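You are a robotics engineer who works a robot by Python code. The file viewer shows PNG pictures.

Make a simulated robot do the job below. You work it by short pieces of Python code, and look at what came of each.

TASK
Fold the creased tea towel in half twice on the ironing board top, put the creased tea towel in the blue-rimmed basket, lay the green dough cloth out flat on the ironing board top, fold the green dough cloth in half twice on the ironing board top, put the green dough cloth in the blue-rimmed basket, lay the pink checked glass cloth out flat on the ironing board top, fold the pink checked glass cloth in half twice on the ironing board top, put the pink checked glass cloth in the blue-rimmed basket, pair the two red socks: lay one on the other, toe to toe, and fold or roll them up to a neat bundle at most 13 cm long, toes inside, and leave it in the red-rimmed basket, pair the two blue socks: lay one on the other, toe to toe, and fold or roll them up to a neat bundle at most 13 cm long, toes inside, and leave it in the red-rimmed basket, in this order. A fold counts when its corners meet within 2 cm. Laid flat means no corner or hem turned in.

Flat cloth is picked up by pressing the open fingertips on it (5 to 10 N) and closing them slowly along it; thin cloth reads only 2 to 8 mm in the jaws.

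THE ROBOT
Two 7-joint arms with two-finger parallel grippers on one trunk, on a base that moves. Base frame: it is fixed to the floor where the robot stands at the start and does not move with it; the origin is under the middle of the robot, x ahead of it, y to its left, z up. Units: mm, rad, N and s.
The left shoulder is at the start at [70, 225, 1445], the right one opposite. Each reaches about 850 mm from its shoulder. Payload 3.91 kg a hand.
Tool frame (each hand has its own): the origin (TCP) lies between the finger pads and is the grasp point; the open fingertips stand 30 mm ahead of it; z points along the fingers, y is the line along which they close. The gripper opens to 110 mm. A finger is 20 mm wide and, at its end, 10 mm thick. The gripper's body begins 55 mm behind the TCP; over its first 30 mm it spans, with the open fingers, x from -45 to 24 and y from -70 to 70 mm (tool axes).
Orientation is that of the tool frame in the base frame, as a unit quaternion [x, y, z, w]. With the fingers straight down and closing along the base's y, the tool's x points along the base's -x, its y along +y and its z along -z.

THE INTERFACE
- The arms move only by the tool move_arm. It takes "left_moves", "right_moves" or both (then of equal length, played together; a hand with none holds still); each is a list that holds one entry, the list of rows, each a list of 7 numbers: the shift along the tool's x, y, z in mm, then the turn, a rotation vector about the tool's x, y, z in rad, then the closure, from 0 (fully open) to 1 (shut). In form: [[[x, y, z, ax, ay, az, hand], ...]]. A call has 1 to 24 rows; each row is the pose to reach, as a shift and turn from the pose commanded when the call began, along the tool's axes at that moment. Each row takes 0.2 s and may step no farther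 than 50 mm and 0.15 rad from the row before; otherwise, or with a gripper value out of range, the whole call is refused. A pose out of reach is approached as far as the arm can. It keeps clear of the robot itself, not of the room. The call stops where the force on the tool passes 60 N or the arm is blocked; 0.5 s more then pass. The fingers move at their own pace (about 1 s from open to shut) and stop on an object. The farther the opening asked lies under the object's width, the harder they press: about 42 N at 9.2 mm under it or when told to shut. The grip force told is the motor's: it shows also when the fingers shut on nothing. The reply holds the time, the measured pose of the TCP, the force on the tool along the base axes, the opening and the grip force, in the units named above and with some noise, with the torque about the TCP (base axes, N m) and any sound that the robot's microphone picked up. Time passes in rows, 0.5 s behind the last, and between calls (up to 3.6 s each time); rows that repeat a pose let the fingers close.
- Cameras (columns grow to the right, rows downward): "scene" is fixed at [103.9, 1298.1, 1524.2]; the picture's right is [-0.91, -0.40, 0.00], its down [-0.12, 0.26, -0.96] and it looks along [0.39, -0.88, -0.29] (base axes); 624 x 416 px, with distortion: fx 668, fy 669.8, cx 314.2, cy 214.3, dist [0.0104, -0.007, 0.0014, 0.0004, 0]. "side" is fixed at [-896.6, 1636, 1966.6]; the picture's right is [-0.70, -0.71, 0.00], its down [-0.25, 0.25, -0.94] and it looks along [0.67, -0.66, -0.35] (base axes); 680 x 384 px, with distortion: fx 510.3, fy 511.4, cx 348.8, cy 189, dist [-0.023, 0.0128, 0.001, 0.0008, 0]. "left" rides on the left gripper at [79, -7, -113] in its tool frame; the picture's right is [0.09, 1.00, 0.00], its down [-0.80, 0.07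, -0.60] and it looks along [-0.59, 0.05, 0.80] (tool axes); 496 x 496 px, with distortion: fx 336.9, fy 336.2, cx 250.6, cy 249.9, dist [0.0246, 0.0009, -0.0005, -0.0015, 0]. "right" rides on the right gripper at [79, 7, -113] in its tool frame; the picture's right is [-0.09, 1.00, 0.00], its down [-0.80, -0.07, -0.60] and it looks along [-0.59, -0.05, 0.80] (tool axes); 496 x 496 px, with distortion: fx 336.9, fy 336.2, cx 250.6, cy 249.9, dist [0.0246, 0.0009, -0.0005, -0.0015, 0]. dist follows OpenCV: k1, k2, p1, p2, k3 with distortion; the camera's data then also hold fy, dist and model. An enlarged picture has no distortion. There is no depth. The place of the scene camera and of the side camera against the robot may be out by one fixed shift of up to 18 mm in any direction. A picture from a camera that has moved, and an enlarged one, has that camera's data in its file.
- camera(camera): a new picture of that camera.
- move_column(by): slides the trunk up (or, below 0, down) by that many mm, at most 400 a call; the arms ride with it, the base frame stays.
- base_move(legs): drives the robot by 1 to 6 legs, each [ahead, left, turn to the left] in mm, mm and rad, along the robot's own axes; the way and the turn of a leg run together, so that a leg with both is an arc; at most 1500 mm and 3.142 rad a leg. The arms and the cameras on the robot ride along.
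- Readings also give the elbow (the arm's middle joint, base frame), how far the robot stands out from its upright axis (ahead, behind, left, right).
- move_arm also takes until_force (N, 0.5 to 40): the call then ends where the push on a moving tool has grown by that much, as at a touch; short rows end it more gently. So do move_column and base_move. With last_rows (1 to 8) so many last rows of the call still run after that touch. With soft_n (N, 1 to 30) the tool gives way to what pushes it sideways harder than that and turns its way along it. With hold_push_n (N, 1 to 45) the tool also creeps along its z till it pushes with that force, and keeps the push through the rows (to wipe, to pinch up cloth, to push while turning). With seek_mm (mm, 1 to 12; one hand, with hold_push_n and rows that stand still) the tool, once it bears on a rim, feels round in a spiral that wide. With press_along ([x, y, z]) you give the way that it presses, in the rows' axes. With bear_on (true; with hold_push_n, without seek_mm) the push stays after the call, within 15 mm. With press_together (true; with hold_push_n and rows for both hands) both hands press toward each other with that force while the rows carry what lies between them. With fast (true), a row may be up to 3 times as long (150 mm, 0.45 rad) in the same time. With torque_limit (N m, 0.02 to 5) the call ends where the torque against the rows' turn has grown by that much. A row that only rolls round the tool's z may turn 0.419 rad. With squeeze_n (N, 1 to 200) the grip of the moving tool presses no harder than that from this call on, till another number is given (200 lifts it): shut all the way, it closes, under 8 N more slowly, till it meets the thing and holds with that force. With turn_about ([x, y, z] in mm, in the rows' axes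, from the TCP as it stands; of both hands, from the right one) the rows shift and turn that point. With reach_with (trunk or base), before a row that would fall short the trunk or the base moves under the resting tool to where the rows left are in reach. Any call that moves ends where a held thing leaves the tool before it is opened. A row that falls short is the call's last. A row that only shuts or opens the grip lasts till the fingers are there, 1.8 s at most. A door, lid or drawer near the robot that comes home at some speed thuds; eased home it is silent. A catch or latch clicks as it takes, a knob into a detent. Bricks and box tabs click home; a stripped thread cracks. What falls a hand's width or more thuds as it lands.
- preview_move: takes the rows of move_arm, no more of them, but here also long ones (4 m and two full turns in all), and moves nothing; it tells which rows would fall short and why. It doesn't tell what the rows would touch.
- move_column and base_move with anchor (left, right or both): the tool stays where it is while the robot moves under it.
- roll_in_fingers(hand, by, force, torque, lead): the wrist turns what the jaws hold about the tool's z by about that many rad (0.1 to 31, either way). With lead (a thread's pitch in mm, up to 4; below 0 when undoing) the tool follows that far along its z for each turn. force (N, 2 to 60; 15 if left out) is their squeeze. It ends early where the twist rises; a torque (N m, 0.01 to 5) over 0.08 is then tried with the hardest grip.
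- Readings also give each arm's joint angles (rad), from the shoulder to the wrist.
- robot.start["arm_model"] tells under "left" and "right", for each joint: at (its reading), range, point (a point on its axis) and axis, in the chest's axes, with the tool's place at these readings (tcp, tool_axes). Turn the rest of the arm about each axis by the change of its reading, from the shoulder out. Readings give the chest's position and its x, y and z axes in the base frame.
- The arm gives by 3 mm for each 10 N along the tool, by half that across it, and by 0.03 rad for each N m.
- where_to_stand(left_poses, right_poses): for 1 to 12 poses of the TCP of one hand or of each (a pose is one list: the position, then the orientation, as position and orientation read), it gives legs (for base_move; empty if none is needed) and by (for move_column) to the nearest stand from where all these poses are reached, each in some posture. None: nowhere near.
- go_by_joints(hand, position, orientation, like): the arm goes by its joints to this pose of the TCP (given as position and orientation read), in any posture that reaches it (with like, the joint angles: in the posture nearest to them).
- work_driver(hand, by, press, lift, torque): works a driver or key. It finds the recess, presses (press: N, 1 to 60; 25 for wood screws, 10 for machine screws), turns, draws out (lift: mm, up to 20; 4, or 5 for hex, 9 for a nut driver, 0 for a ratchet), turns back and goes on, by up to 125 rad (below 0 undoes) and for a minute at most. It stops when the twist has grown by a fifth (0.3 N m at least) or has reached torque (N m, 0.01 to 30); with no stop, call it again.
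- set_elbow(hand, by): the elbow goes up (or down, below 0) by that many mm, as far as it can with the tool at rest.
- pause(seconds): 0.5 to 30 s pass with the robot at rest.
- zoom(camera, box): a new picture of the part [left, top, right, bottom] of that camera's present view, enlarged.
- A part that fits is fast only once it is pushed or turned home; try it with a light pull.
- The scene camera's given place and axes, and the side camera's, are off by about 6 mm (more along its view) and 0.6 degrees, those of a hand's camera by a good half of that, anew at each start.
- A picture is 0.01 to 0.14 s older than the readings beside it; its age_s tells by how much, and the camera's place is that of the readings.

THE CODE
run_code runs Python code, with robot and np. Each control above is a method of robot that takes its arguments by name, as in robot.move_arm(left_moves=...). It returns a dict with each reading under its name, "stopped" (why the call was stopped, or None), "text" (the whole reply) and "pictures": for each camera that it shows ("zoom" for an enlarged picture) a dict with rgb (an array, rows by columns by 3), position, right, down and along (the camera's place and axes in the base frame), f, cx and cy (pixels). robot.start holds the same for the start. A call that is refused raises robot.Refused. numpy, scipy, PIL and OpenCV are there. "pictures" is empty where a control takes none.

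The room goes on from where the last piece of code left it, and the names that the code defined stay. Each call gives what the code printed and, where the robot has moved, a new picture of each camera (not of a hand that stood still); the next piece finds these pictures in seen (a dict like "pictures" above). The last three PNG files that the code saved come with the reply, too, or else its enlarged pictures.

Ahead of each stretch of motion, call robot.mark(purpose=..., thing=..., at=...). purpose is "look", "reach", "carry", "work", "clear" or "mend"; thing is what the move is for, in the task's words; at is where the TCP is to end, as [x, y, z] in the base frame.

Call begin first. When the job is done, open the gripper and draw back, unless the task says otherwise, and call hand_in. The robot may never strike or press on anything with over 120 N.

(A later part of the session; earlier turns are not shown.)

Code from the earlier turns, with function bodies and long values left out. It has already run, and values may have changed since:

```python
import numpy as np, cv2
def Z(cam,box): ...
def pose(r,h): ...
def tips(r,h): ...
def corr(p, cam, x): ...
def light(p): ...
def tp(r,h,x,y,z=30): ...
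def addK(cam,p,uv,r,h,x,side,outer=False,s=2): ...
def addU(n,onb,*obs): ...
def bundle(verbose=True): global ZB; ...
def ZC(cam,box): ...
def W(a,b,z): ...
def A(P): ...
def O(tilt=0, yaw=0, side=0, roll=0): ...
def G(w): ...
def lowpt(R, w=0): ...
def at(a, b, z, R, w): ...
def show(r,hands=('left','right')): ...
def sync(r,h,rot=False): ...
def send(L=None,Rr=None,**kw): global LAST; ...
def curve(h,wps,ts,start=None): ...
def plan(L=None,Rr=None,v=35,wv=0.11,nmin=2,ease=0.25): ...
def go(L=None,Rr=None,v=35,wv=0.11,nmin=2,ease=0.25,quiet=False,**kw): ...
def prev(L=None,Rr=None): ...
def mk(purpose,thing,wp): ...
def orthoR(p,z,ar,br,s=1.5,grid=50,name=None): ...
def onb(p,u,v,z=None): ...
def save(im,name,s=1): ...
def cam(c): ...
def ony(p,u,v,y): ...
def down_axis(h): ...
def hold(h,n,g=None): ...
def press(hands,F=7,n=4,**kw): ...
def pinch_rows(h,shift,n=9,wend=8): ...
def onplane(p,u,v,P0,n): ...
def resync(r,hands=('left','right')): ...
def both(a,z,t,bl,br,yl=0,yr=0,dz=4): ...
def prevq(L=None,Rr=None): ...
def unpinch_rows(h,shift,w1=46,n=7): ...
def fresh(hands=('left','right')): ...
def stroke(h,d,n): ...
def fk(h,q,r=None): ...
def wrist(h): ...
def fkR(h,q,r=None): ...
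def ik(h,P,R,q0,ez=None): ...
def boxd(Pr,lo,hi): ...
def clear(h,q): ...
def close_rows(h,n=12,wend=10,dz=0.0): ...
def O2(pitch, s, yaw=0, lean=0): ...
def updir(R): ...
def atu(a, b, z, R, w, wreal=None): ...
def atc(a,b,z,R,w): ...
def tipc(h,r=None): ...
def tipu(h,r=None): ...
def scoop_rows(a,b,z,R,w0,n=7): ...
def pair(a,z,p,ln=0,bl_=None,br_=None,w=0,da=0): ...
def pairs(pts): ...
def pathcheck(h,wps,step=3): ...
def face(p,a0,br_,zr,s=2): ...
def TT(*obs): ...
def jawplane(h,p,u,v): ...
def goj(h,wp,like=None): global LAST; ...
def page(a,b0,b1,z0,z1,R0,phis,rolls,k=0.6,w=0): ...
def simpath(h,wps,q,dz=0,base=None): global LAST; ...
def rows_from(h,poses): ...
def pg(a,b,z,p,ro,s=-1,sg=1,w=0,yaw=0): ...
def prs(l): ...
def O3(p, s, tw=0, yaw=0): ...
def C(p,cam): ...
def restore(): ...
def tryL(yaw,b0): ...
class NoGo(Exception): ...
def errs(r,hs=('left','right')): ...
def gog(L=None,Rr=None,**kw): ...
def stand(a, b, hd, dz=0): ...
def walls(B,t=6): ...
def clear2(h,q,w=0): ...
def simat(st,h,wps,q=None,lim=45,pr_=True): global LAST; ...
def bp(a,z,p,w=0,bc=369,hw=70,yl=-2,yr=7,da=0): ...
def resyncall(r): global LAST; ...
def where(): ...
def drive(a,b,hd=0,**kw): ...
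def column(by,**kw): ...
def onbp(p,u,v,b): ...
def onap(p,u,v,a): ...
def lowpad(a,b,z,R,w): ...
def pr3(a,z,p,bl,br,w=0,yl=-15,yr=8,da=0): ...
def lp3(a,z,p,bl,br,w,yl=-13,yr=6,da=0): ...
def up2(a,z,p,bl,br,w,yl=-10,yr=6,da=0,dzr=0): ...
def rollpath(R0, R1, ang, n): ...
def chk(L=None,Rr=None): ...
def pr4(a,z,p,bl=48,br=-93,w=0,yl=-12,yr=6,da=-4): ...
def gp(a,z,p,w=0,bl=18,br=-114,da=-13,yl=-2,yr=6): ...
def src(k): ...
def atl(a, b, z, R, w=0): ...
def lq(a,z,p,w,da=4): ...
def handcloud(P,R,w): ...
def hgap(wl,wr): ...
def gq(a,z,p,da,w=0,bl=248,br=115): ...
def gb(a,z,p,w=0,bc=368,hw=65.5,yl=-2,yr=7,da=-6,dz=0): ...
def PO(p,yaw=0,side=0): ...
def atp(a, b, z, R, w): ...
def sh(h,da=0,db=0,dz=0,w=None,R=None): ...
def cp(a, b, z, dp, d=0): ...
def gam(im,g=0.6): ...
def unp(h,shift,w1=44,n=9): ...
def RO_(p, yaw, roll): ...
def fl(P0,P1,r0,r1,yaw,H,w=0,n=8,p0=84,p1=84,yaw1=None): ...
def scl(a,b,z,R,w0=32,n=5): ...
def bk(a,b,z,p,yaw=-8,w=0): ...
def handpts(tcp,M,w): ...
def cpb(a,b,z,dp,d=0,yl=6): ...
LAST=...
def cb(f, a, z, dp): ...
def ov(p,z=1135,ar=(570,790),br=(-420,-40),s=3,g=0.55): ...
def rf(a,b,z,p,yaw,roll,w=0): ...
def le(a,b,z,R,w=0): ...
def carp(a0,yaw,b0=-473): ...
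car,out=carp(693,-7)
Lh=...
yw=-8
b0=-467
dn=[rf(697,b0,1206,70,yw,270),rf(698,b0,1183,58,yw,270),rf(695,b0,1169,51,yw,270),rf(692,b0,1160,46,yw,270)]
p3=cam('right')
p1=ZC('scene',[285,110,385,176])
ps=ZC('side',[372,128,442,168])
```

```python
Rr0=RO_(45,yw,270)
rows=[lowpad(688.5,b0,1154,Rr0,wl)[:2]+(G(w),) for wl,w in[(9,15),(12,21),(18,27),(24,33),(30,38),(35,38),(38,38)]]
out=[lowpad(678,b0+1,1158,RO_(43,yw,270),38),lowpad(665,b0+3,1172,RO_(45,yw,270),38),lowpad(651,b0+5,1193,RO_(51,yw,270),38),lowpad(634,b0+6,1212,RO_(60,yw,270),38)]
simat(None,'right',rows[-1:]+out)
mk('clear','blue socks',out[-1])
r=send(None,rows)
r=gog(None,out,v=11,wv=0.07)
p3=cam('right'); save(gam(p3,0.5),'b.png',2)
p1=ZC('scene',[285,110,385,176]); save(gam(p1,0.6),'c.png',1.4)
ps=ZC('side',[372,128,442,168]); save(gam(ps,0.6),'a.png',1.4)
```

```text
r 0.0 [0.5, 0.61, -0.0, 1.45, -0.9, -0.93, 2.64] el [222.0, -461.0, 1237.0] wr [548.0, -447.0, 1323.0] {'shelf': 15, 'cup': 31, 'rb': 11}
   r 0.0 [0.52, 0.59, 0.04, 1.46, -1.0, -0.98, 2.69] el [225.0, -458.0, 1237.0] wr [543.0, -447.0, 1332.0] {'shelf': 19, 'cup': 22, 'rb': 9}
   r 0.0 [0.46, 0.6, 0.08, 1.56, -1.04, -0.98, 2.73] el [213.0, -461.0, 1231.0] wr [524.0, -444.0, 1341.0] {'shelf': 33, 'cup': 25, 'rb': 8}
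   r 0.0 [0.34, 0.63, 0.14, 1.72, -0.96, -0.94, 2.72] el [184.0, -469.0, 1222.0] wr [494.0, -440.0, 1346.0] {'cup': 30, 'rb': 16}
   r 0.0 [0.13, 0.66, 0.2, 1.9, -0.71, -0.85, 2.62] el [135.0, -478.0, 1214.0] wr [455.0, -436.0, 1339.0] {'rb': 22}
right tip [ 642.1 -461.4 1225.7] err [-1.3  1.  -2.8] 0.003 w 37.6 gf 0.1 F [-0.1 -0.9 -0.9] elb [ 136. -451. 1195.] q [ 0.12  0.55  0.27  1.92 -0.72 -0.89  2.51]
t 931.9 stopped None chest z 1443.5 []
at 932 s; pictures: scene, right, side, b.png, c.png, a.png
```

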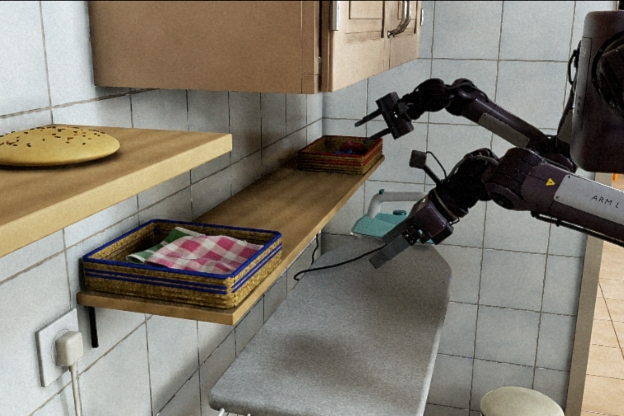

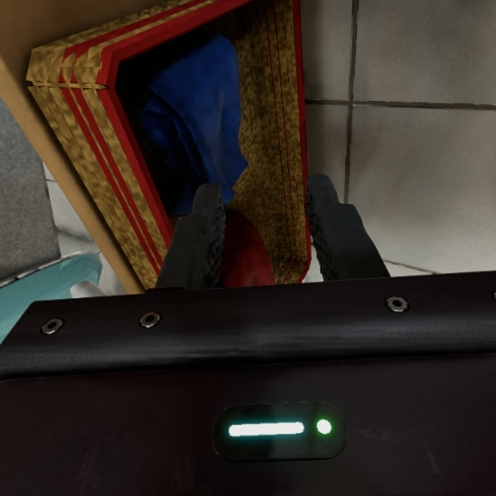

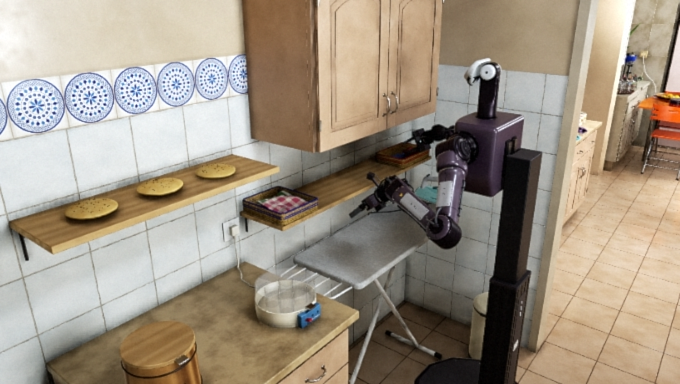

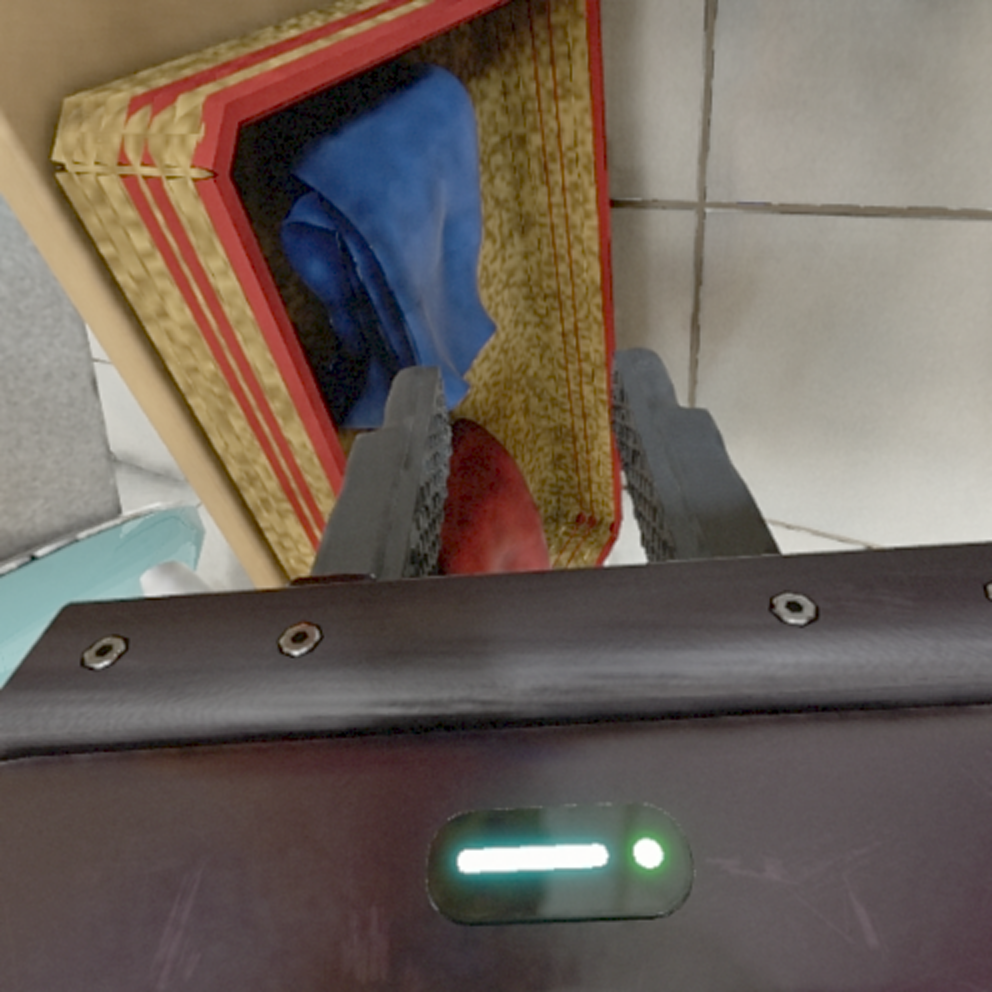

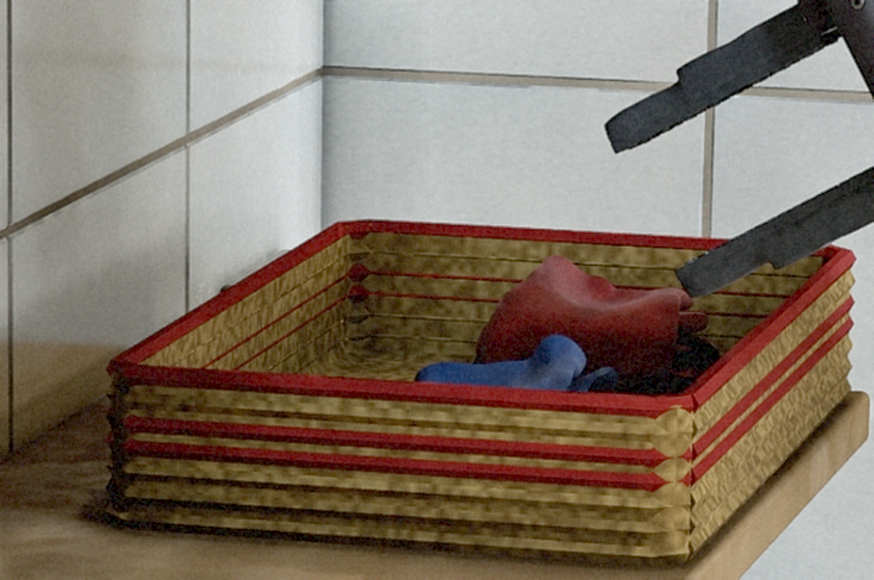

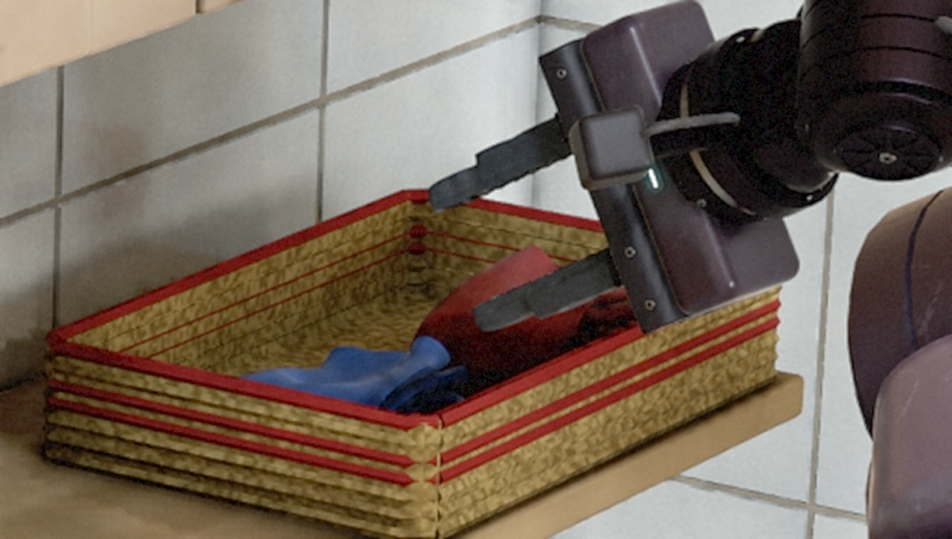

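```python
show(LAST)
pA=cam('right')
pz=ZC('right',[110,20,300,260]); save(gam(pz,0.42),'a.png',2)
q=dict(pA); q['rgb']=gam(pA,0.45)
save(orthoR(q,1152,(610,790),(-620,-390),4),'b.png',1)
print(A(pA['position']),A(pA['along']))
```

```text
left tip [ 462.3  190.1 1126.3] err [ 0.4  0.  -1.7] 0.003 w 110.0 gf 0.0 F [0.3 0.5 1.7] elb [  -0.  368. 1244.] q [-0.51  0.75  0.12  2.43 -0.5  -0.97 -2.  ]
right tip [ 642.1 -461.4 1225.7] err [-1.3  1.  -2.8] 0.003 w 37.6 gf 0.1 F [-0.1 -0.9 -0.9] elb [ 136. -451. 1195.] q [ 0.12  0.55  0.27  1.92 -0.72 -0.89  2.51]
t 931.9 stopped None chest z 1443.5 []
[ 530.59218527 -368.86777116 1299.12424462] [ 0.57918137 -0.68080413 -0.4483912 ]
at 932 s; pictures: a.png, b.png
```

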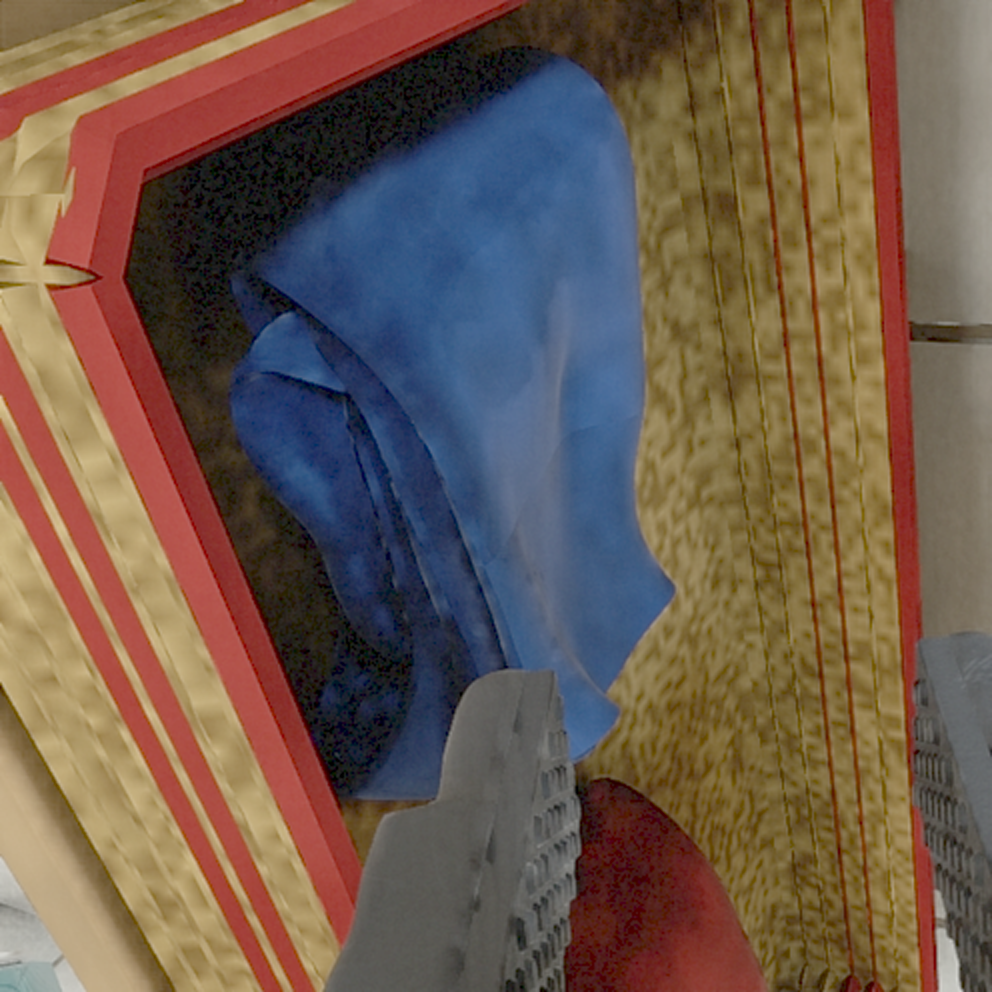

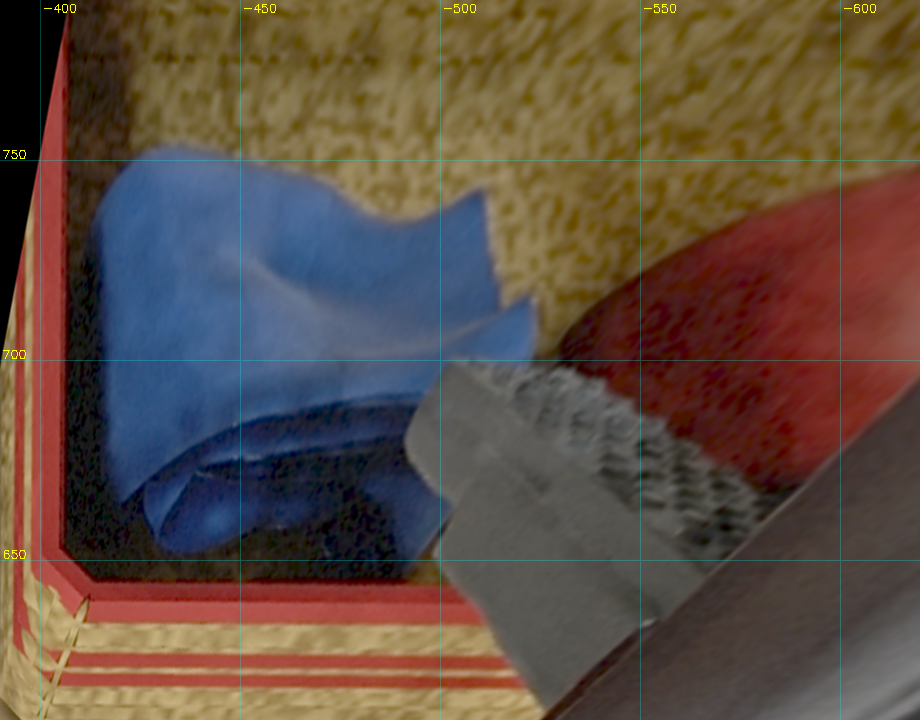

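```python
vw=[rf(612,-468,1232,64,-7,248,46),rf(594,-488,1236,68,-5,180,64),rf(596,-512,1236,64,-3,105,84),rf(614,-532,1230,56,-1,40,102),atp(630,-540,1214,PO(50),110)]
simat(None,'right',vw); print(prevq(None,vw))
P,R,g=vw[-1]; print('camera',A(P+R.apply([79,7,-113])))
```

```text
r 0.0 [-0.07, 0.68, 0.3, 2.02, -0.62, -0.75, 2.2] el [88.0, -484.0, 1214.0] wr [416.0, -444.0, 1329.0] {'rb': 27}
   r 0.0 [-0.39, 1.0, 0.36, 2.06, -0.37, -0.53, 1.2] el [44.0, -547.0, 1293.0] wr [391.0, -470.0, 1318.0] {}
   r 0.0 [-0.61, 1.27, 0.51, 1.99, -0.38, -0.39, 0.13] el [52.0, -579.0, 1368.0] wr [399.0, -502.0, 1332.0] {'rb': 41}
   r 0.0 [-0.66, 1.5, 0.54, 1.84, -0.49, -0.24, -0.81] el [91.0, -590.0, 1424.0] wr [432.0, -529.0, 1353.0] {'rb': 29}
   r 0.0 [-0.69, 1.74, 0.47, 1.69, -0.48, -0.11, -1.34] el [136.0, -584.0, 1479.0] wr [468.0, -540.0, 1363.0] {'cup': 25, 'rb': 33}
ok
camera [ 577.6637419  -547.         1374.09658362]
at 932 s; pictures: scene, side
```

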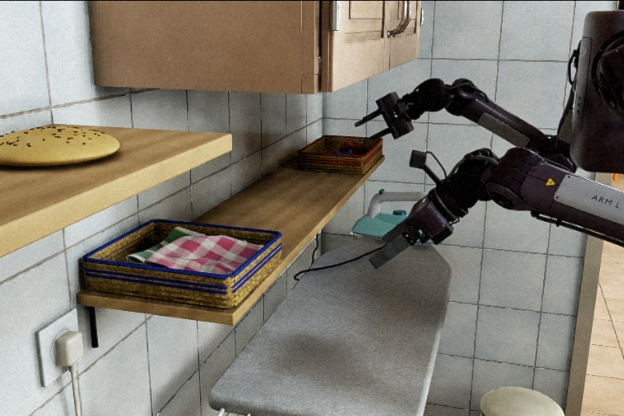

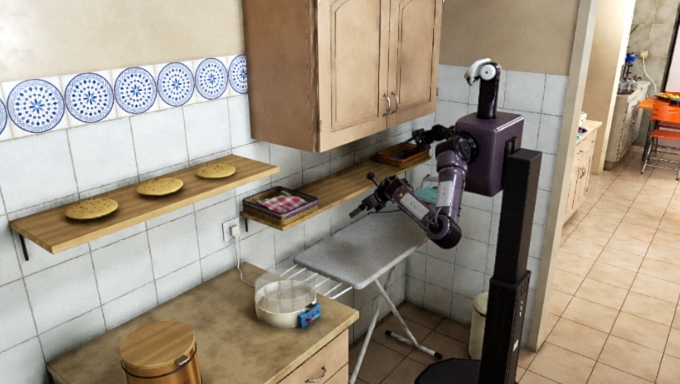

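```python
vw=[rf(612,-468,1232,64,-7,248,46),rf(592,-488,1234,68,-7,180,64),rf(590,-512,1234,64,-6,105,84),rf(602,-533,1226,56,-5,40,102),atp(614,-545,1210,PO(50,-4),110)]
simat(None,'right',vw)
mk('look','blue socks and red socks in the red-rimmed basket',vw[-1])
r=gog(None,vw,v=30,wv=0.135)
pB=cam('right'); save(gam(pB,0.55),'a.png',2)
q=dict(pB); q['rgb']=gam(pB,0.5)
save(orthoR(q,1150,(610,790),(-690,-390),4.5),'b.png',1)
print(A(pB['position']))
```

```text
r 0.0 [-0.07, 0.68, 0.3, 2.02, -0.62, -0.75, 2.2] el [88.0, -484.0, 1214.0] wr [416.0, -444.0, 1329.0] {'rb': 27}
   r 0.0 [-0.4, 1.02, 0.34, 2.07, -0.32, -0.57, 1.21] el [43.0, -548.0, 1296.0] wr [390.0, -463.0, 1316.0] {}
   r 0.0 [-0.63, 1.26, 0.52, 2.02, -0.36, -0.46, 0.15] el [49.0, -578.0, 1367.0] wr [393.0, -491.0, 1330.0] {'rb': 44}
   r 0.0 [-0.7, 1.45, 0.59, 1.89, -0.51, -0.34, -0.79] el [81.0, -589.0, 1414.0] wr [420.0, -517.0, 1349.0] {'rb': 39}
   r 0.0 [-0.71, 1.65, 0.55, 1.75, -0.55, -0.21, -1.35] el [119.0, -588.0, 1458.0] wr [452.0, -534.0, 1359.0] {'cup': 29, 'rb': 28}
right tip [ 612.5 -545.7 1206.4] err [-1.5 -0.5 -3.5] 0.005 w 110.0 gf 0.0 F [-2.2 -0.7 -2. ] elb [ 114. -588. 1449.] q [-0.82  1.61  0.68  1.77 -0.57 -0.23 -1.38]
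t 941.2 stopped None chest z 1443.6 []
[ 558.41981966 -543.03619397 1365.50191162]
at 941 s; pictures: scene, right, side, a.png, b.png
```

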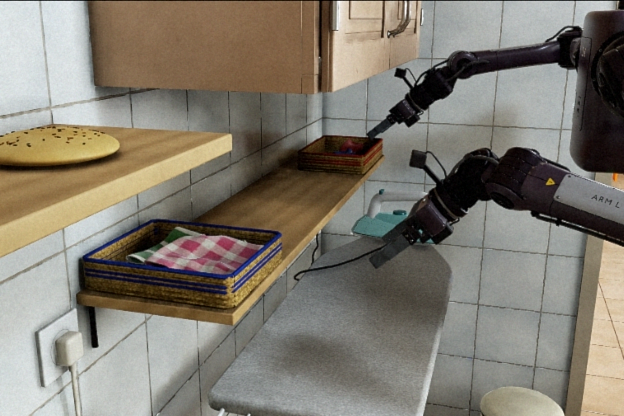

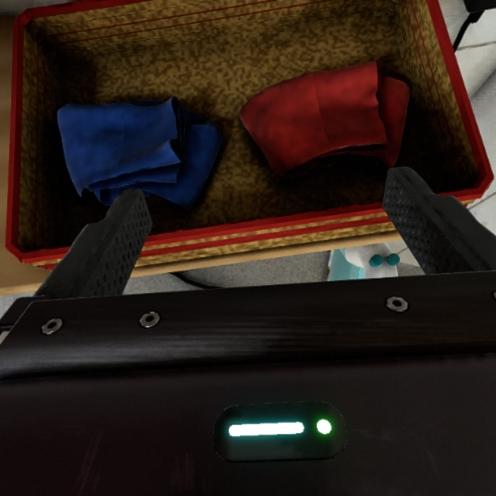

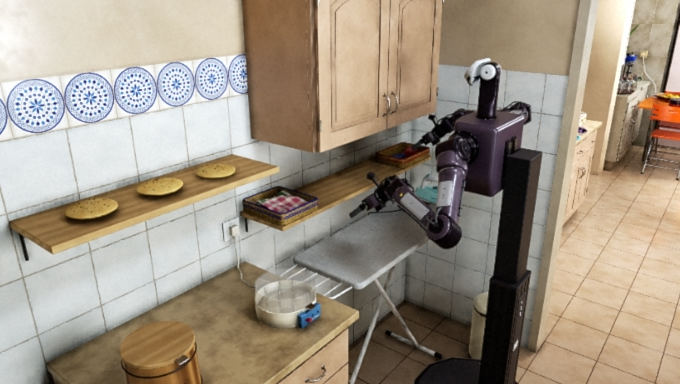

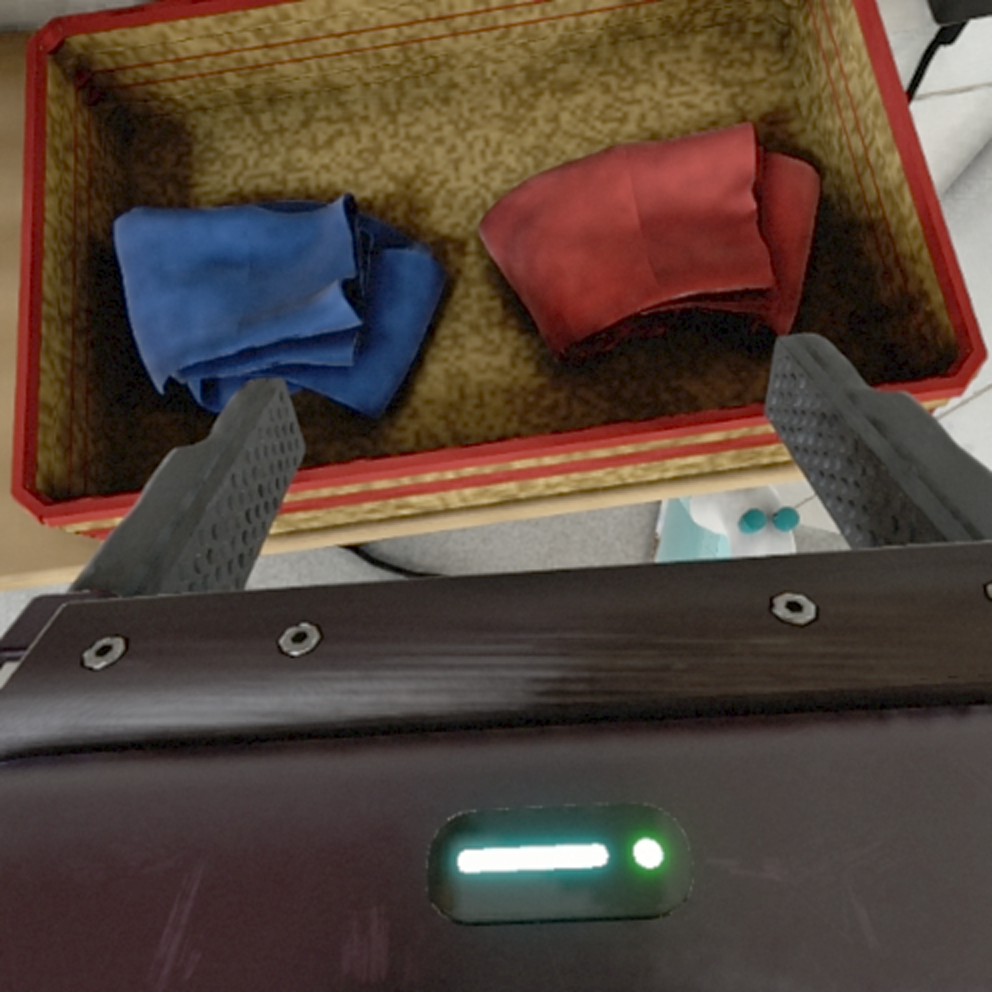

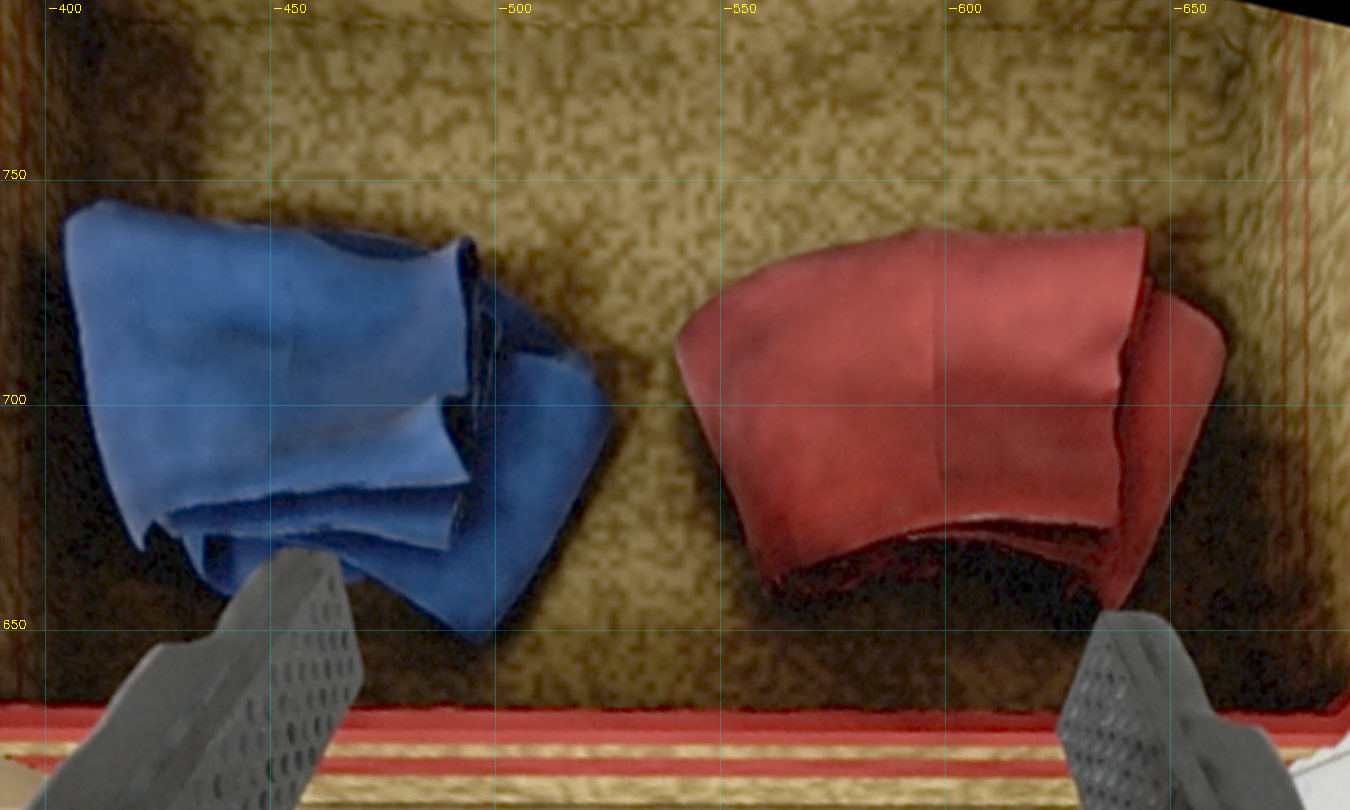

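```python
zb=ZC('right',[45,60,235,250]); save(gam(zb,0.42),'a.png',2)
zr=ZC('right',[230,30,420,220]); save(gam(zr,0.45),'c.png',2)
from scipy.spatial.distance import pdist
def outline(p,ch):
    im=cv2.GaussianBlur(np.asarray(p['rgb']).astype(np.float32),(0,0),2)
    o=[i for i in range(3) if i!=ch]
    if ch==2: m=(im[...,2]>1.35*im[...,0]+4)
    else: m=(im[...,0]>2.3*im[...,1]+4)
    n,lab,st,_=cv2.connectedComponentsWithStats(m.astype(np.uint8))
    i=lab[248,248] if lab[248,248]>0 else 1+np.argmax(st[1:,4])
    c=max(cv2.findContours((lab==i).astype(np.uint8),cv2.RETR_EXTERNAL,cv2.CHAIN_APPROX_NONE)[0],key=len)[:,0]
    return cv2.convexHull(c)[:,0]
for nm,p,ch in(('blue',zb,2),('red',zr,0)):
    h=outline(p,ch)
    for z in(1145,1150,1156):
        P=np.array([onb(p,u,v,z)[:2] for u,v in h]); rect=cv2.minAreaRect(P.astype(np.float32))[1]
        print(nm,z,'widest',pdist(P).max().round(1),'box',np.round(rect,1))
```

```text
blue 1145 widest 133.2 box [125.9  89.3]
blue 1150 widest 130.3 box [123.1  87.2]
blue 1156 widest 126.6 box [119.7  84.9]
red 1145 widest 126.5 box [ 87.8 124.7]
red 1150 widest 123.7 box [ 85.9 121.9]
red 1156 widest 120.2 box [ 83.4 118.5]
at 941 s; pictures: a.png, c.png
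```

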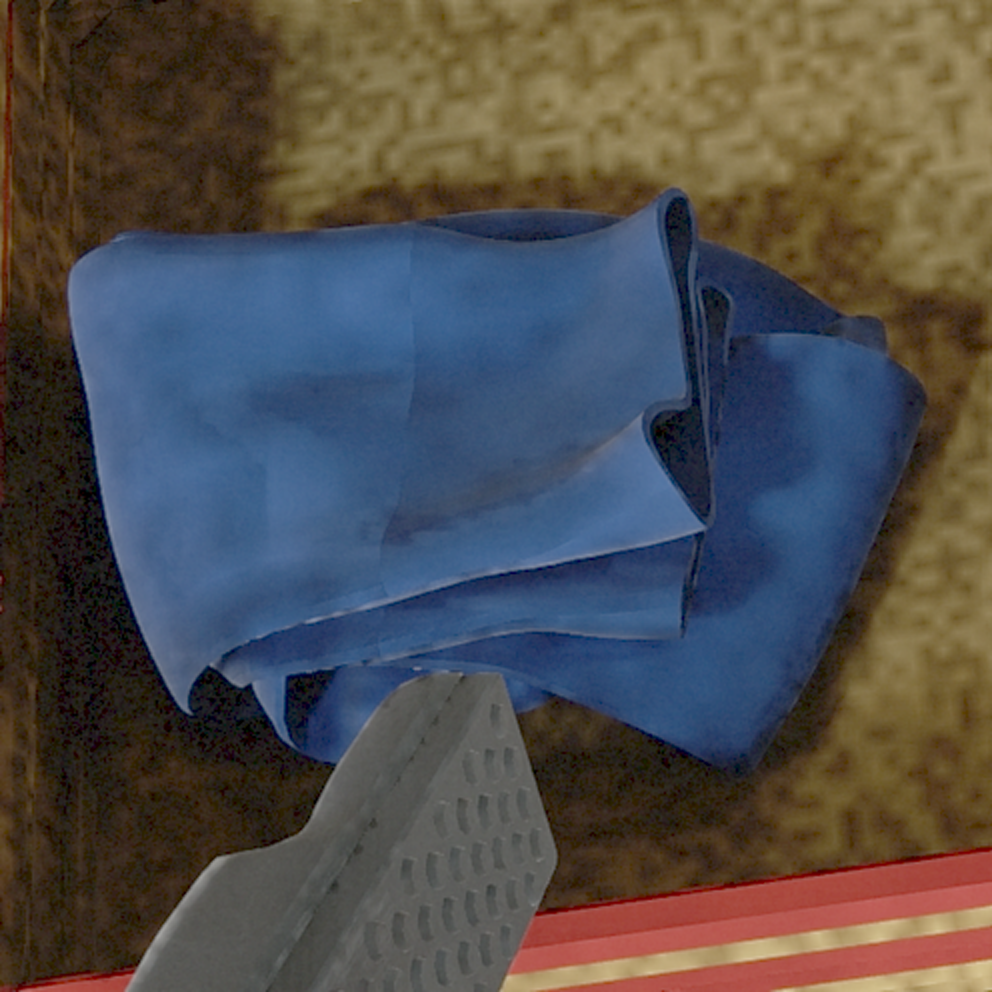

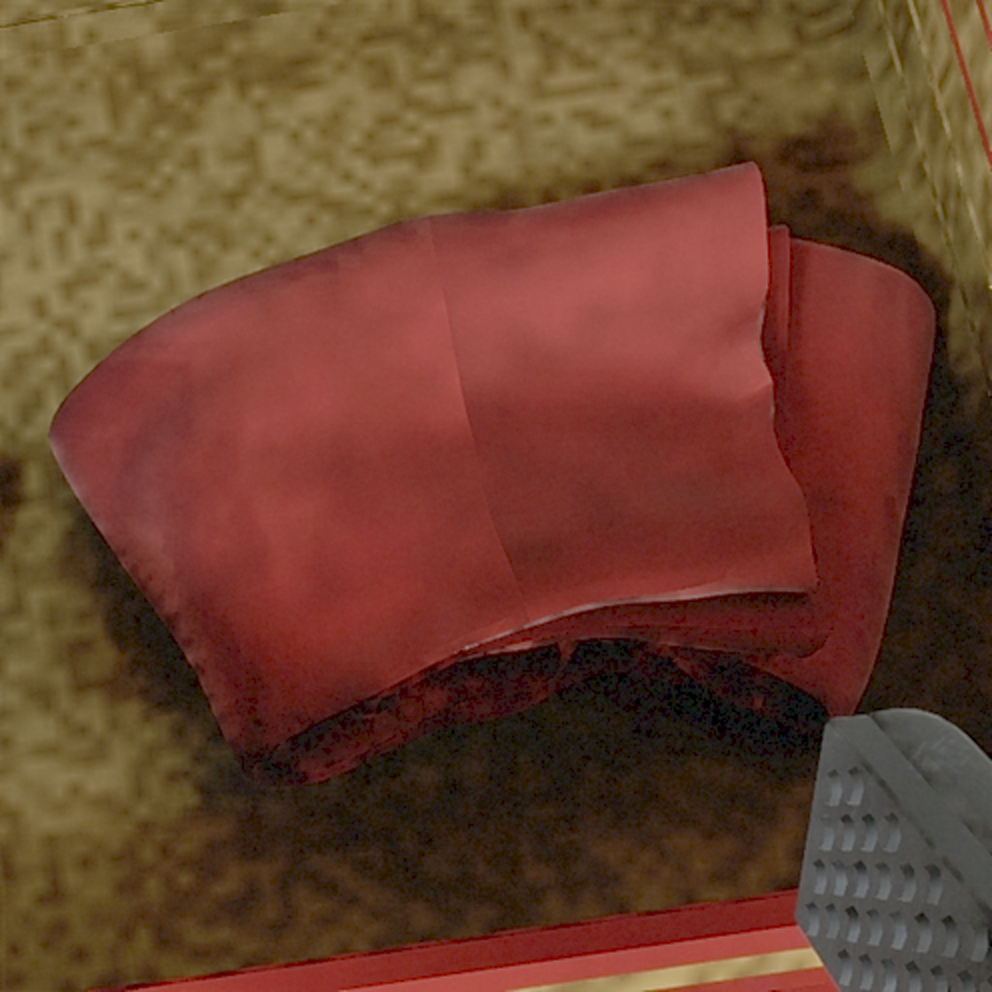

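```python
def bmask(p):
    im=cv2.GaussianBlur(np.asarray(p['rgb']).astype(np.float32),(0,0),1.2)
    return im[...,2]>1.25*im[...,0]+2
def prj(p,Pr):
    Pb=np.array([W(*x) for x in Pr])-np.array(p['position'])
    x=Pb@np.array(p['right']); y=Pb@np.array(p['down']); d=Pb@np.array(p['along'])
    return np.c_[p['cx']+p['f']*x/d,p['cy']+p['f']*y/d]
mA=bmask(pz); mB=bmask(zb)
h=outline(zb,2)
pts=[]
for u,v in h:
    if u<75 and v<200:
        zs=np.arange(1138,1176,0.5); P=np.array([onb(zb,u,v,z) for z in zs]); uv=prj(pz,P).round().astype(int)
        ok=np.array([0<=a_<496 and 0<=b_<496 and mA[b_,a_] for a_,b_ in uv])
        if ok.any(): pts.append(P[ok][0]); print((u,v),'outermost possible',P[ok][0])
        else: print((u,v),'none')
k=0.5
print('cuff far corner',TT((zb,672*k,190*k),(pz,675*k,590*k)))
print('fold2 near',TT((zb,190*k,712*k),(pz,235*k,280*k)))
print('fold1 near',TT((zb,745*k,770*k),(pz,345*k,798*k)))
for z in(1140,1146): print(z,onb(zb,925*k,400*k,z),onb(zb,745*k,770*k,z))
```

```text
(np.int32(35), np.int32(172)) outermost possible [ 719.4 -411.9 1160.5]
(np.int32(33), np.int32(147)) outermost possible [ 725.8 -412.6 1162.5]
(np.int32(34), np.int32(139)) outermost possible [ 726.6 -414.2 1164.5]
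(np.int32(35), np.int32(136)) outermost possible [ 726.2 -415.4 1166. ]
(np.int32(36), np.int32(134)) outermost possible [ 727.2 -415.4 1165.5]
(np.int32(40), np.int32(128)) none
(np.int32(43), np.int32(125)) none
(np.int32(61), np.int32(116)) outermost possible [ 737.6 -418.1 1158.5]
cuff far corner (array([ 723.7, -497.8, 1165.7]), [0.1, 0.1])
fold2 near (array([ 667.4, -421.5, 1146.7]), [1.8, 1.8])
fold1 near (array([ 649.6, -495.7, 1146.2]), [0.6, 0.6])
1140 [ 703.5 -525.6 1140. ] [ 651.5 -494.6 1140. ]
1146 [ 699.6 -526.1 1146. ] [ 649.  -495.9 1146. ]
at 941 s; pictures: none, as the robot has not moved
```

```python
hm=[atp(570,-525,1208,PO(50,-4),110),atp(500,-460,1190,PO(49,-4),110),atp(462,-400,1165,PO(48,-3),110)]
simat(None,'right',hm); print(prevq(None,hm))
mk('clear','red-rimmed basket',hm[-1])
r=gog(None,hm,v=32,wv=0.1); show(r)
p1=ZC('scene',[70,195,295,345]); save(gam(p1,0.75),'a.png',1.6)
ps=ZC('side',[230,125,470,260]); save(gam(ps,0.7),'b.png',1.6)
p4=ZC('scene',[270,115,465,290]); save(gam(p4,0.7),'c.png',1.6)
```

```text
r 0.0 [-0.81, 1.44, 0.76, 1.94, -0.68, -0.33, -1.44] el [74.0, -590.0, 1414.0] wr [408.0, -514.0, 1357.0] {'cup': 21}
   r 0.0 [-0.89, 1.22, 0.82, 2.25, -0.76, -0.52, -1.42] el [24.0, -578.0, 1377.0] wr [341.0, -449.0, 1342.0] {}
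   r 0.0 [-0.95, 1.2, 0.71, 2.42, -0.66, -0.68, -1.42] el [15.0, -575.0, 1375.0] wr [305.0, -392.0, 1320.0] {}
ok
right tip [ 460.5 -399.8 1161.7] err [-1.7  0.3 -3.4] 0.01 w 110.0 gf 0.0 F [ 0.3 -2.4 -1.4] elb [-1.000e+00 -5.570e+02  1.338e+03] q [-0.81  1.06  0.61  2.43 -0.71 -0.71 -1.52]
t 943.4 stopped None chest z 1443.5 []
left tip [ 461.9  189.8 1126.4] err [-0.1 -0.2 -1.6] 0.004 w 110.0 gf 0.0 F [1.8 1.  1.3] elb [  -0.  368. 1244.] q [-0.5   0.75  0.12  2.43 -0.5  -0.97 -2.  ]
right tip [ 460.5 -399.8 1161.7] err [-1.7  0.3 -3.4] 0.01 w 110.0 gf 0.0 F [ 0.3 -2.4 -1.4] elb [-1.000e+00 -5.570e+02  1.338e+03] q [-0.81  1.06  0.61  2.43 -0.71 -0.71 -1.52]
t 943.4 stopped None chest z 1443.5 []
at 943 s; pictures: scene, right, side, a.png, b.png, c.png
```

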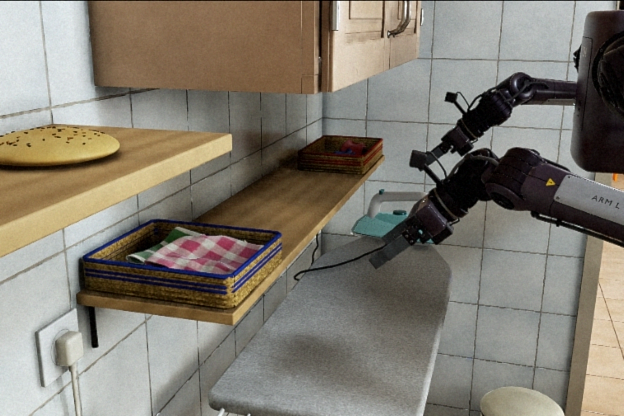

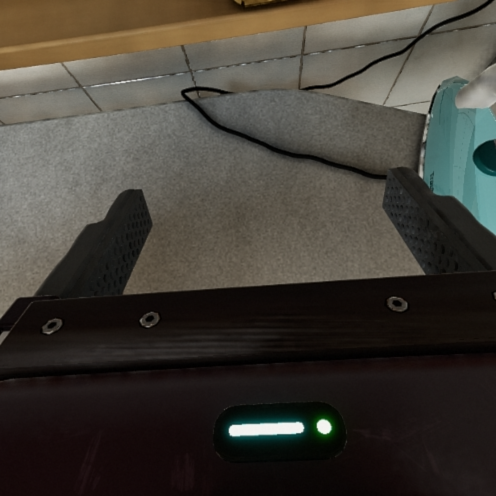

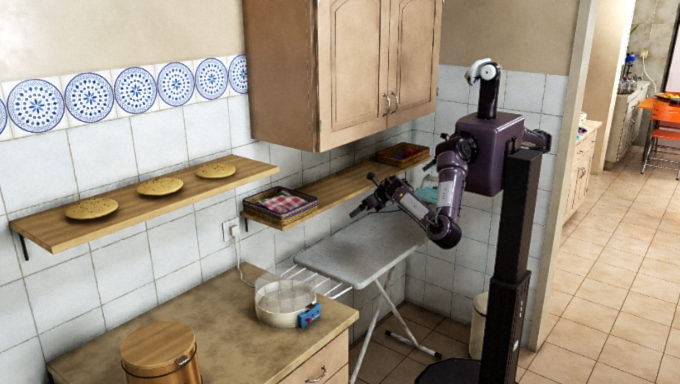

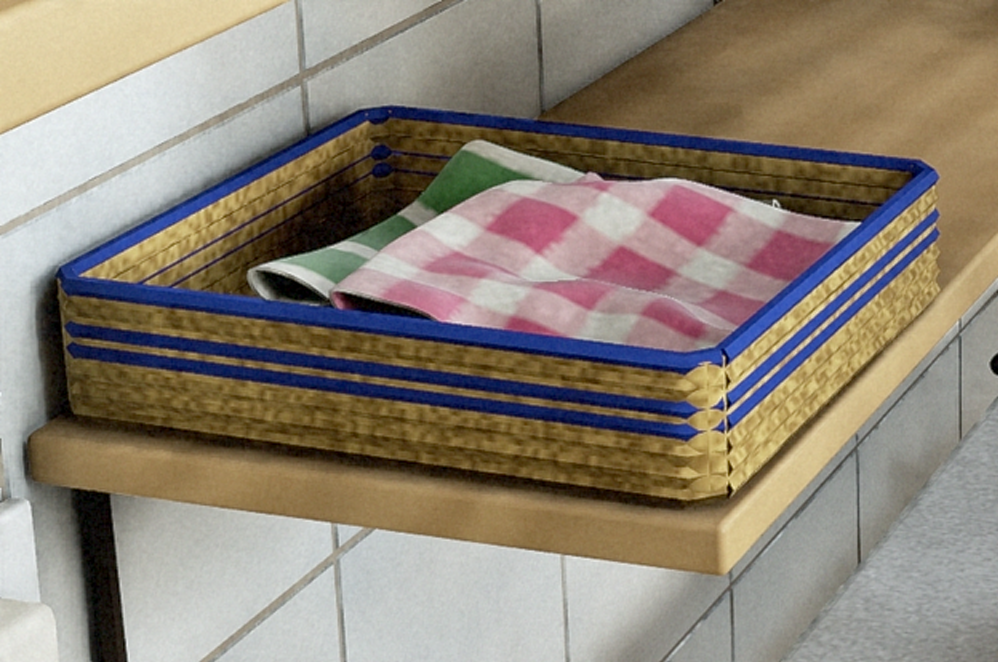

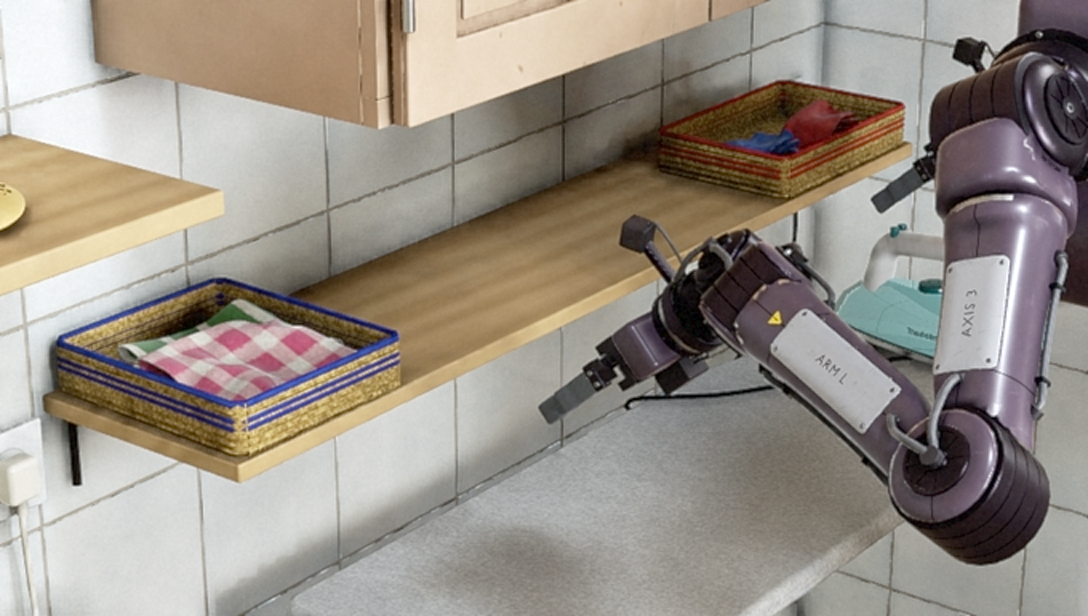

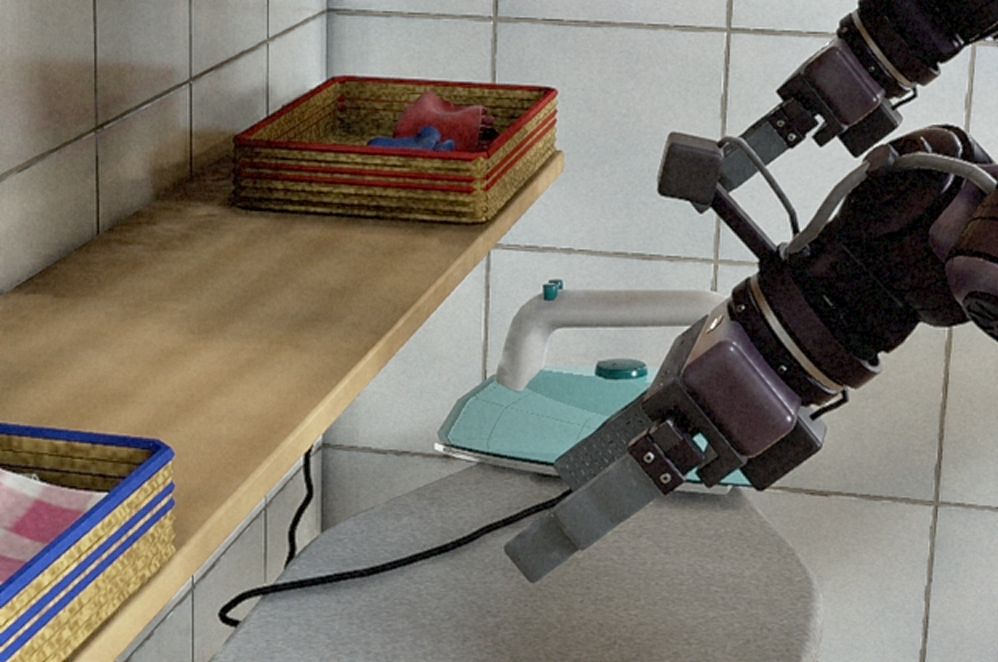

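Request:
hand_in()

```text
Handed in.
```

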